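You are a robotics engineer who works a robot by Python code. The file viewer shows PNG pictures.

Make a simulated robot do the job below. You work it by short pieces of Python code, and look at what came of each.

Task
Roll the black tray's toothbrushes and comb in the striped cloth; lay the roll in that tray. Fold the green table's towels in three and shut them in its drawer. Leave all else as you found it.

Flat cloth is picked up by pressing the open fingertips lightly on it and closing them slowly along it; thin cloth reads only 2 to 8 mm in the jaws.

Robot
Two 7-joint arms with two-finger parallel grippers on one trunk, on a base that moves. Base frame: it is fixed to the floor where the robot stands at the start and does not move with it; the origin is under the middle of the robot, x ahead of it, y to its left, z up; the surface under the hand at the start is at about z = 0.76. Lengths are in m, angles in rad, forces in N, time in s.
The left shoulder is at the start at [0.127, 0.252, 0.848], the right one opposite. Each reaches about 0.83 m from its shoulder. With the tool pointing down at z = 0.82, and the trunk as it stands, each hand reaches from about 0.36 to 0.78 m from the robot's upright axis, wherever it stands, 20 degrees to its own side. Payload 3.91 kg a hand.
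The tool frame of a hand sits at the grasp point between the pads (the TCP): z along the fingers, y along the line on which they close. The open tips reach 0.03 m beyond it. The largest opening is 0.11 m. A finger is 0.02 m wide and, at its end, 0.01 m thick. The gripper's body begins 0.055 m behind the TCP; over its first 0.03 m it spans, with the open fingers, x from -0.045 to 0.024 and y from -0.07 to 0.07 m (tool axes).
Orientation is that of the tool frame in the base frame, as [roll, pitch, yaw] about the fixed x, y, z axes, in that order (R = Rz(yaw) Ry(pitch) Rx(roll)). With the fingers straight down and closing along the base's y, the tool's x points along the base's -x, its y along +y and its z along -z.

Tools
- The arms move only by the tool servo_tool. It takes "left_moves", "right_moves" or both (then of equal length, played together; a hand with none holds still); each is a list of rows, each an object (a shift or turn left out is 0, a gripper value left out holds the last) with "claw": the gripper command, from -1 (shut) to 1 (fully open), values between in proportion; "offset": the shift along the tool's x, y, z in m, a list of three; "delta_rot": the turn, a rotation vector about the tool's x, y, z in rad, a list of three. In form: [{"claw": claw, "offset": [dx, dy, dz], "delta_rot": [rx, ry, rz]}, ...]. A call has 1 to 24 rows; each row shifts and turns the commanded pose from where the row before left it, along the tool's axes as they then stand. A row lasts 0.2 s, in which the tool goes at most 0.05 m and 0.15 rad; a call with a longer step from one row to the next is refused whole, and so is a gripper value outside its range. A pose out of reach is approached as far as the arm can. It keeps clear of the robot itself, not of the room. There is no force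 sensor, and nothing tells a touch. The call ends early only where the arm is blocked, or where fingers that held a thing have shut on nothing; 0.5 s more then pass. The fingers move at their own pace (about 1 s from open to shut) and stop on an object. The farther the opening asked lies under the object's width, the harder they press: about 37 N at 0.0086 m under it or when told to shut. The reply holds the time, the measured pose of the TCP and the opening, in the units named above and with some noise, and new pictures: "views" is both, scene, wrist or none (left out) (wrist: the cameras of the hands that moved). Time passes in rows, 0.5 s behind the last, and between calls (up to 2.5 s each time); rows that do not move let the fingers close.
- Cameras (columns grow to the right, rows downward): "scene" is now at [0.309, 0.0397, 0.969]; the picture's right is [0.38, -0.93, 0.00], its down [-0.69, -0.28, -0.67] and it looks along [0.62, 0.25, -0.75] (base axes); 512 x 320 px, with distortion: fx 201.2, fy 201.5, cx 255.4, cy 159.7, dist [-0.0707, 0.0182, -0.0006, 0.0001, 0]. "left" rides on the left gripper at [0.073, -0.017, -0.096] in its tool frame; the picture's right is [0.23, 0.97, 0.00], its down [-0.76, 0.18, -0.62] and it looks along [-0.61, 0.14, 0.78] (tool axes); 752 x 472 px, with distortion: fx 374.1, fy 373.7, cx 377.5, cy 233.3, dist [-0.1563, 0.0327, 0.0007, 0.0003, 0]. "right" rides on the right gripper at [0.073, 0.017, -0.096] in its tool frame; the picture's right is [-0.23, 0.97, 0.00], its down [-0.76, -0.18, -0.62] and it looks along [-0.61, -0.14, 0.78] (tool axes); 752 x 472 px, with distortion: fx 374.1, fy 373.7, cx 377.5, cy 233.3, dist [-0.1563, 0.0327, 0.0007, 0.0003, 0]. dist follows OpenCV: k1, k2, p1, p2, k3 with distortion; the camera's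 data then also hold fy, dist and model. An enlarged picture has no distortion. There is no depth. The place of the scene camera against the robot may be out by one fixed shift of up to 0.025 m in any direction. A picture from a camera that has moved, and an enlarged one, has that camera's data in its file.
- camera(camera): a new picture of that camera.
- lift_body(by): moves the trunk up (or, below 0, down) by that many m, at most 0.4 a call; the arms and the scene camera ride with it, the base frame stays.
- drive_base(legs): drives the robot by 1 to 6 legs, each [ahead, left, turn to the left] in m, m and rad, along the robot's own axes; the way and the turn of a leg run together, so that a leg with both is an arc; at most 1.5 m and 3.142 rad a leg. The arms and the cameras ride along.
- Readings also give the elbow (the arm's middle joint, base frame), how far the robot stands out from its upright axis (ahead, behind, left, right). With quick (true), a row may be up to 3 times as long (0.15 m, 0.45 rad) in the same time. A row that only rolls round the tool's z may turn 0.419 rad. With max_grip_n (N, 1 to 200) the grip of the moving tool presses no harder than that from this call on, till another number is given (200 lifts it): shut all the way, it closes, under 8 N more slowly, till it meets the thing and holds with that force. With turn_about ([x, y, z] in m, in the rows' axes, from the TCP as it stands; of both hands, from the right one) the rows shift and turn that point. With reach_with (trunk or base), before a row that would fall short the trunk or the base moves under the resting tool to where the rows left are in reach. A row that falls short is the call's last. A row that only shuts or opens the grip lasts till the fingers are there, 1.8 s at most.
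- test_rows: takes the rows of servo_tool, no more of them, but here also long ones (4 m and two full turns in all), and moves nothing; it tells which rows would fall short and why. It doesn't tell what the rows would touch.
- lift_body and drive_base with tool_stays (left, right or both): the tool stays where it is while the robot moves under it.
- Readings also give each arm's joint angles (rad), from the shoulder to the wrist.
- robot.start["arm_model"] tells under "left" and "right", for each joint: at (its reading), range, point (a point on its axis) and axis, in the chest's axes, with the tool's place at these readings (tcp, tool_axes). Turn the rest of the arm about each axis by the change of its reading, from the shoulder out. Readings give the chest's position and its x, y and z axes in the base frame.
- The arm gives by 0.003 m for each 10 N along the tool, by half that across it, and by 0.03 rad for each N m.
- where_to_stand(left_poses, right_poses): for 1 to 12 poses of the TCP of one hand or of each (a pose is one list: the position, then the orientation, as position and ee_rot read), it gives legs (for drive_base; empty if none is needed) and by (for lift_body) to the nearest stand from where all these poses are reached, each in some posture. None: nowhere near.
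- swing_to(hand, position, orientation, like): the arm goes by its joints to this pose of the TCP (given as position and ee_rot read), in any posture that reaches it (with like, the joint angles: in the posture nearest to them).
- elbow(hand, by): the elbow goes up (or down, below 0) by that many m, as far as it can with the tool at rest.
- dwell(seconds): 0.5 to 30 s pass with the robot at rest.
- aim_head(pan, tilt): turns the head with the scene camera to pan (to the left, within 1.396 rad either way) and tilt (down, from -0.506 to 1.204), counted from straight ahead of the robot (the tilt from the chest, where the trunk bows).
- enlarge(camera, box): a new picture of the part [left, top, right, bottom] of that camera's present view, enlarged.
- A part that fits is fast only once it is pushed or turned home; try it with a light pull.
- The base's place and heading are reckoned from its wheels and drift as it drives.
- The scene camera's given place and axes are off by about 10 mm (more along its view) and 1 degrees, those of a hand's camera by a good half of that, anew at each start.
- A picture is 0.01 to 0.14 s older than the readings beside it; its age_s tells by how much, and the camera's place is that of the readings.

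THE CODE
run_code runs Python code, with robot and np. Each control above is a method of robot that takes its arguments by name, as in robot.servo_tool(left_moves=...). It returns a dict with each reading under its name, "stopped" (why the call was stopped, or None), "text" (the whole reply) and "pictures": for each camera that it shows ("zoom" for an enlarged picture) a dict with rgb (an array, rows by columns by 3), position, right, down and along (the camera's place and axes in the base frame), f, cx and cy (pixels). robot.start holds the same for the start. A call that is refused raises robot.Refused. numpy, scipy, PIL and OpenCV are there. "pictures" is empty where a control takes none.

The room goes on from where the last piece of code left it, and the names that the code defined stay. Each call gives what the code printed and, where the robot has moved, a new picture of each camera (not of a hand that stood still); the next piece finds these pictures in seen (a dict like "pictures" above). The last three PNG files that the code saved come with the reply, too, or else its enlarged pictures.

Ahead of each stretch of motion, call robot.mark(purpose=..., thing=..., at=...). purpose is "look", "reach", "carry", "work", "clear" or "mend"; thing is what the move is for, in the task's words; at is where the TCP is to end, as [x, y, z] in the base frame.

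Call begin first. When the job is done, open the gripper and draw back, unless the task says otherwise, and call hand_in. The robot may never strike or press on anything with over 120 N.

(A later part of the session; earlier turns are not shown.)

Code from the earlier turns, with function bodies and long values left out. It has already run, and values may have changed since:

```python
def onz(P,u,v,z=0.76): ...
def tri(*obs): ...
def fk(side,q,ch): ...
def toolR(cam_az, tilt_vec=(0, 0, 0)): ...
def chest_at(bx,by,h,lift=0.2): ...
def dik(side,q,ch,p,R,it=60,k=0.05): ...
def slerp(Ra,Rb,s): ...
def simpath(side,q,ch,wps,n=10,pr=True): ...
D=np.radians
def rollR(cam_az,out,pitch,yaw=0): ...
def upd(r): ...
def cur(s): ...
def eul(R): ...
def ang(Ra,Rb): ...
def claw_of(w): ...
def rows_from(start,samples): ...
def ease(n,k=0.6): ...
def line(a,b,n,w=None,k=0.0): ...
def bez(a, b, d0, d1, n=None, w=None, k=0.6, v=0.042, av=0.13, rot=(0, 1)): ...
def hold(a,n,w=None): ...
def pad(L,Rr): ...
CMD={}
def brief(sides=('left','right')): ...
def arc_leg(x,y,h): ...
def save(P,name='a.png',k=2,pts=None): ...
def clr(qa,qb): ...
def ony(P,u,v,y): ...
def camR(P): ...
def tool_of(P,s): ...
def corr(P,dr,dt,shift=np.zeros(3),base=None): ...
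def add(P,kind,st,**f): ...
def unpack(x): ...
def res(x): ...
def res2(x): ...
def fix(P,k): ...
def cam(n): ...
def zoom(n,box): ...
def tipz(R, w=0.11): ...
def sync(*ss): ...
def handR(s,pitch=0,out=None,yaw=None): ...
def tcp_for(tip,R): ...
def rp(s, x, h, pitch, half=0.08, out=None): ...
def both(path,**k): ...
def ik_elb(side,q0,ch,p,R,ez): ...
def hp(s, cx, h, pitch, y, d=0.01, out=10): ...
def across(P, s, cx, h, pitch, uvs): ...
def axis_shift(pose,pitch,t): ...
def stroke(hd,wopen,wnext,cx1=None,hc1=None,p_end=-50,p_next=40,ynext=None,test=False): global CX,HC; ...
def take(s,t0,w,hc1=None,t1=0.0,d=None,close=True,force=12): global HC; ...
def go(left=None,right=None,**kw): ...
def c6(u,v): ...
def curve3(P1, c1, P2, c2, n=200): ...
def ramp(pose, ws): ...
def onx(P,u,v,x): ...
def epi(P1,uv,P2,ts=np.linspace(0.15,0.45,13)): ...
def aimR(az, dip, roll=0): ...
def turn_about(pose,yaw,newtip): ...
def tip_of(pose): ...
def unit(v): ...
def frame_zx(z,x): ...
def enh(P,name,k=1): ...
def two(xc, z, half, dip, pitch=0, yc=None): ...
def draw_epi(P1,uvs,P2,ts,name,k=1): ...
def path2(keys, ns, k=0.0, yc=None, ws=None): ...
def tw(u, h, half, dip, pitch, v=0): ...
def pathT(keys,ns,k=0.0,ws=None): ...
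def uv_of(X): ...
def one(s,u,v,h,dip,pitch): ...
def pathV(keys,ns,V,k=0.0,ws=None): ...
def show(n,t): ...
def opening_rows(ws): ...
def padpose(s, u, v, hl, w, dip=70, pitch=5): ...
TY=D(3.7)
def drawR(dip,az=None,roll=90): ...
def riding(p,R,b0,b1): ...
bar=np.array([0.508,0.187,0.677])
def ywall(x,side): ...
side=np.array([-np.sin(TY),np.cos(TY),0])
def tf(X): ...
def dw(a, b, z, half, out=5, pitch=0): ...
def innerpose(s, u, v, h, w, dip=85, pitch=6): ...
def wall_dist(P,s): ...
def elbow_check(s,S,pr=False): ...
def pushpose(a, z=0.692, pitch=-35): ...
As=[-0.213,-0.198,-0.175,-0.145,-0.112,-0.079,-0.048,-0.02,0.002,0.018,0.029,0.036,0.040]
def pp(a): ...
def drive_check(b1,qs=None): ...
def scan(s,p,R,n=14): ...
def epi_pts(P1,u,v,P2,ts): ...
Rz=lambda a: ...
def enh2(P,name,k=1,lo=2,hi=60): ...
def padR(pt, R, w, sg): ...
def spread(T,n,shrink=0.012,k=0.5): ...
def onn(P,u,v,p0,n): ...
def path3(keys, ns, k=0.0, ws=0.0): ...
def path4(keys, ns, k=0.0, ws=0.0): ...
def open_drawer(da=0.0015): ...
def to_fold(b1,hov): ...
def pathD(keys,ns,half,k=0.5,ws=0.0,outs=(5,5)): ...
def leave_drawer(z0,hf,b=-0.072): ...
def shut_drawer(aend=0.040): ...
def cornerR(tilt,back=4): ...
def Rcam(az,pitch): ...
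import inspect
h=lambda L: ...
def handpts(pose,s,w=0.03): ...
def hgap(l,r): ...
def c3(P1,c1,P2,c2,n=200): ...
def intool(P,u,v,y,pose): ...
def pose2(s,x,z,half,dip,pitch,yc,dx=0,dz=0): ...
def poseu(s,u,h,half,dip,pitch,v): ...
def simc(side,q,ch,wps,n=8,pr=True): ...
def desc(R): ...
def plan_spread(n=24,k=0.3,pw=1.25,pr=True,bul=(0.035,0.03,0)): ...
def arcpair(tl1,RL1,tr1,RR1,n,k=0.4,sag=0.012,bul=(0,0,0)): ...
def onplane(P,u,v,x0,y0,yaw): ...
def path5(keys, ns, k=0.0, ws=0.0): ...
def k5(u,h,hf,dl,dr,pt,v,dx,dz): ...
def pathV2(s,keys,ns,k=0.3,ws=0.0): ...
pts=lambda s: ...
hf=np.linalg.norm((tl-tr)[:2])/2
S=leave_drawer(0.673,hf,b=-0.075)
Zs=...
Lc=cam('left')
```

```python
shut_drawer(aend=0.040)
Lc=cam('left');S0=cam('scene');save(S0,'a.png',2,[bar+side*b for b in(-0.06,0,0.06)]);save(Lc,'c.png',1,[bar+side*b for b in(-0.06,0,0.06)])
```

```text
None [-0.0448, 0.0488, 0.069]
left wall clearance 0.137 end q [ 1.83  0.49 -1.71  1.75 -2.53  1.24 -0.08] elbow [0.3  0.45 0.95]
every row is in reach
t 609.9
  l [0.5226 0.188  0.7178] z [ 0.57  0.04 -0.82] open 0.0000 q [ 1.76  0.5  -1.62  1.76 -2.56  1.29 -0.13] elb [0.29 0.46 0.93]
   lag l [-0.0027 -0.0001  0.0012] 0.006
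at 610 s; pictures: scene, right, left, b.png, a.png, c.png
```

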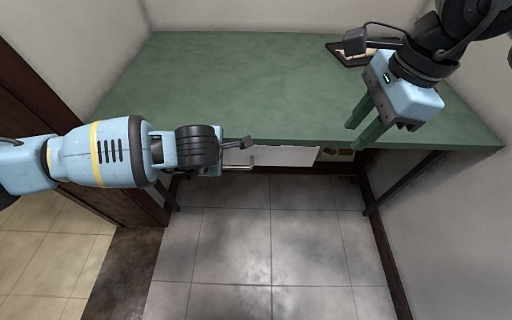

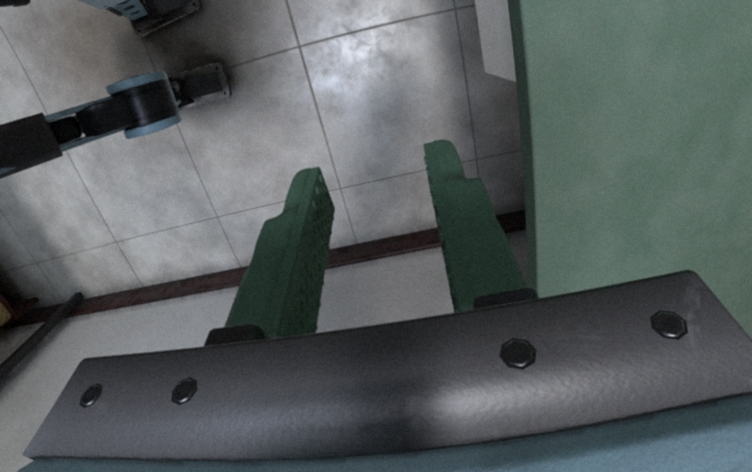

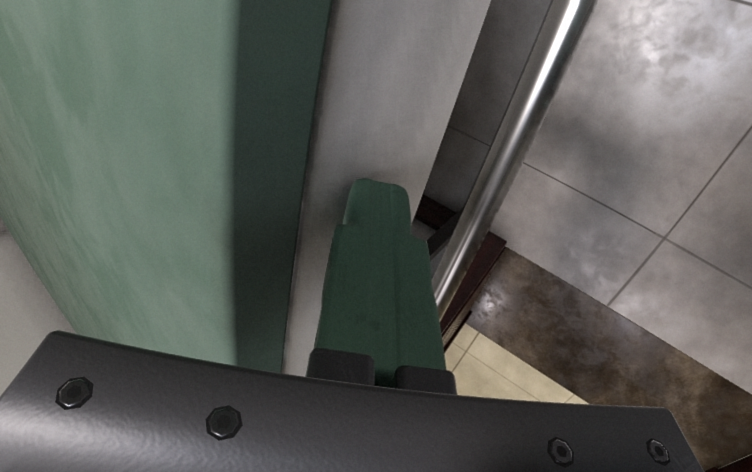

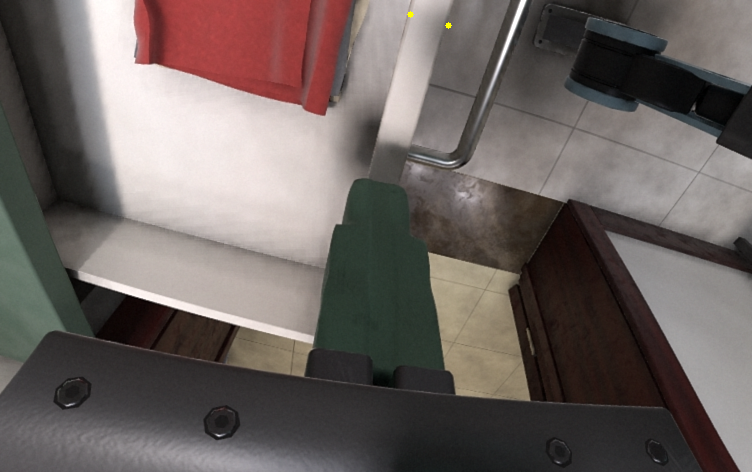

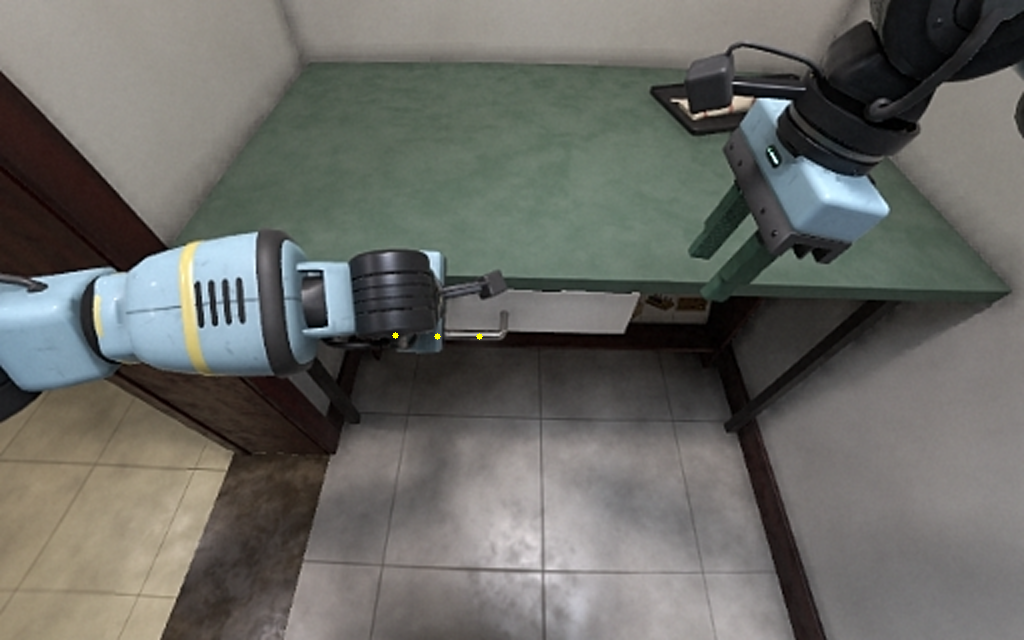

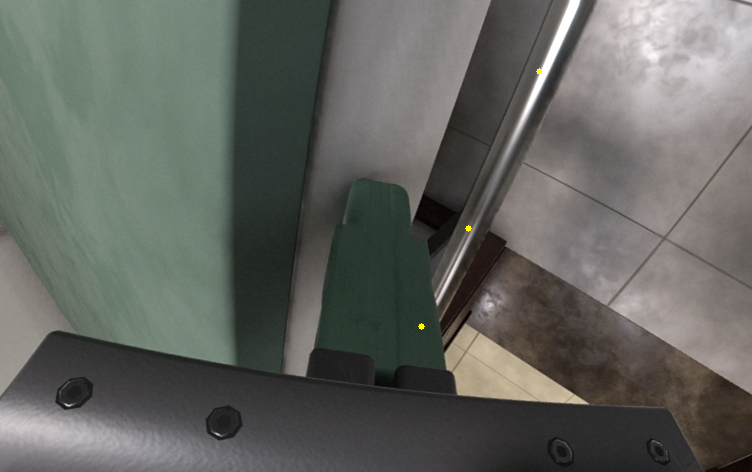

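```python
p,R=CMD['left'][:2]
a=(p-R[:,2]*0.03,R);e=(np.array([0.42,0.20,0.87]),handR('left',D(-20),0,TY))
SL=line(CMD['left'],a,2,0.0,k=0.2)+[(pp_,R_,w) for (pp_,R_,_),w in zip(bez(a,e,-R[:,2]*0.04,np.array([0.01,0,-0.04]),n=5,w=0.0,k=0.4),[0.0,0.02,0.05,0.08,0.11])]
pr,Rr=CMD['right'][:2]
SR=line(CMD['right'],(pr+[-0.02,-0.02,0.0],Rr),7,(0.037,0.11),k=0.5)
if go(left=SL,right=SR,test=True):
    robot.mark(purpose='clear',thing='drawer',at=[float(x) for x in e[0]])
    r=go(left=SL,right=SR)
    Lc=cam('left');S0=cam('scene');save(S0,'a.png',2,[bar+side*b for b in(-0.06,0,0.06)]);save(Lc,'c.png',1,[bar+side*b for b in(-0.06,0,0.06)])
    Zt=zoom('scene',[310,25,420,80]);enh2(Zt,'b.png',2,1,95)
```

```text
left wall clearance 0.126 end q [ 2.02  0.63 -1.43  2.15 -1.97  1.65 -0.1 ] elbow [0.29 0.5  1.02]
right wall clearance 0.125 end q [ 2.27  0.91 -1.54  2.05 -1.42  1.47 -0.42] elbow [ 0.29 -0.43  1.08]
every row is in reach
t 611.8
  l [0.419  0.2003 0.8699] z [ 0.34  0.02 -0.94] open 0.1100 q [ 1.99  0.63 -1.4   2.15 -1.99  1.67 -0.11] elb [0.29 0.5  1.01]
  r [ 0.4315 -0.1178  0.9212] z [ 0.05  0.18 -0.98] open 0.1100 q [ 2.27  0.92 -1.54  2.06 -1.42  1.47 -0.41] elb [ 0.29 -0.43  1.08]
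   lag l [-0.001   0.0003 -0.0001] 0.004
   lag r [-0.0008  0.0008  0.0003] 0.005
at 612 s; pictures: scene, right, left, a.png, c.png, b.png
```

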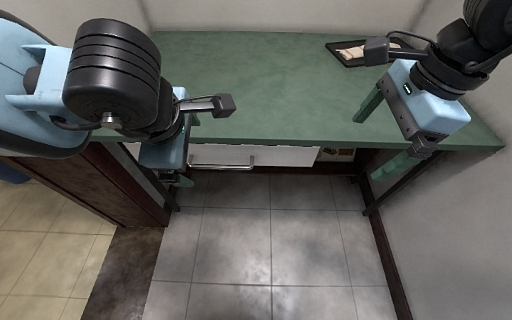

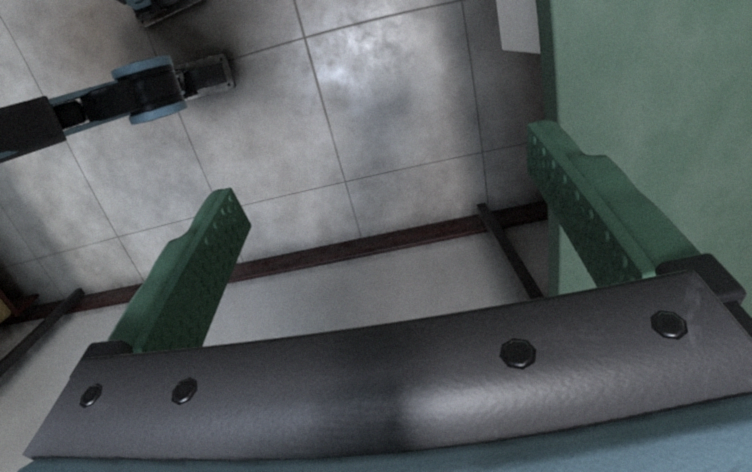

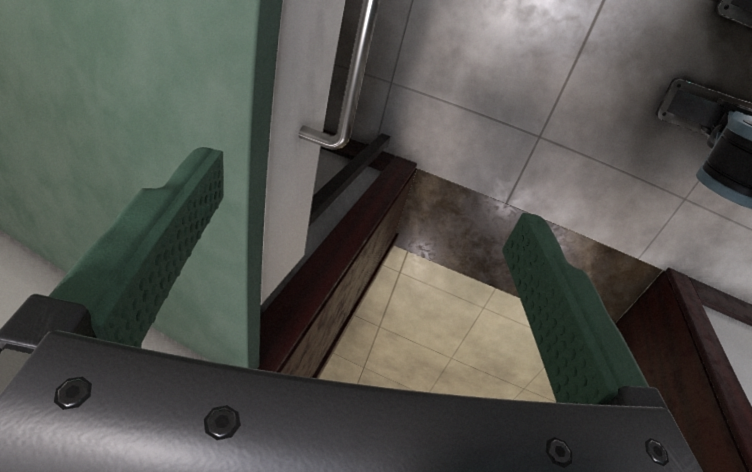

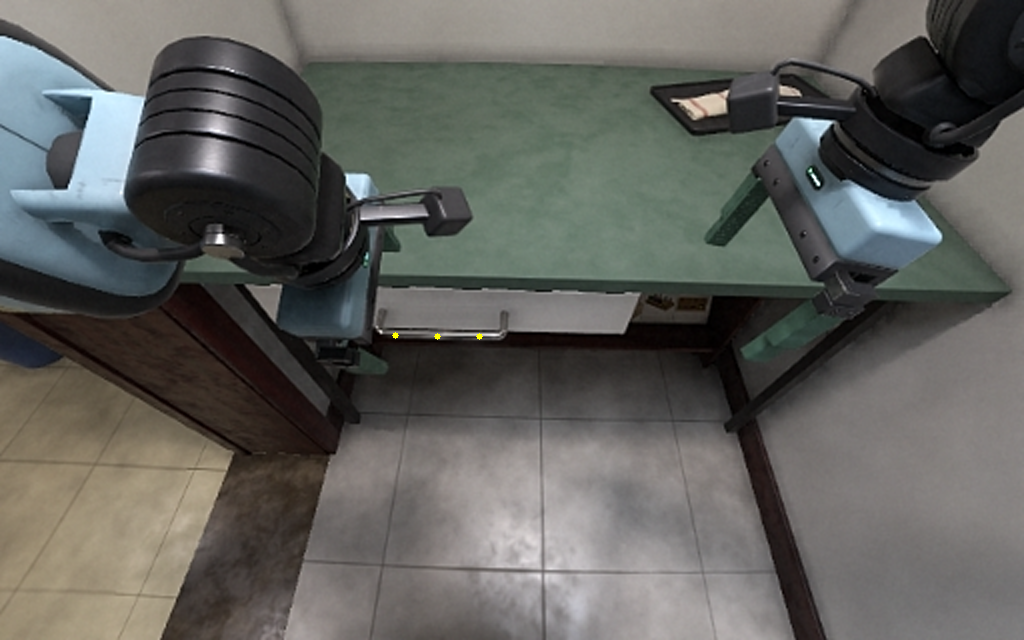

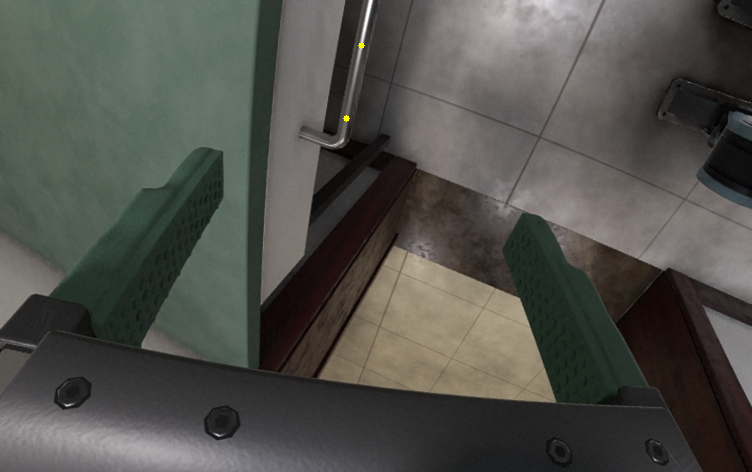

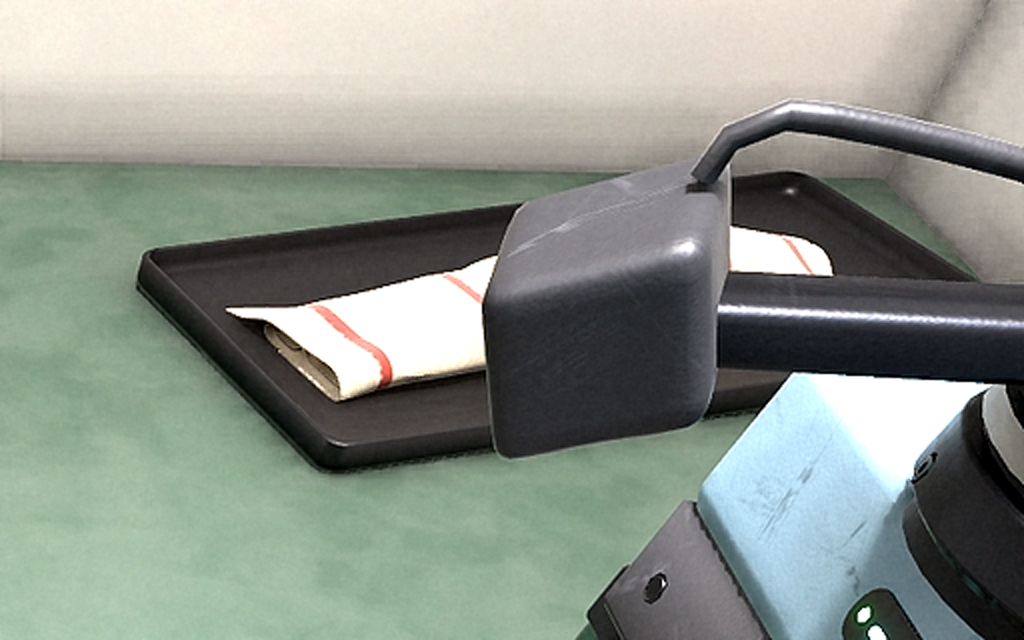

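Request:
hand_in()

```text
Handed in.
```

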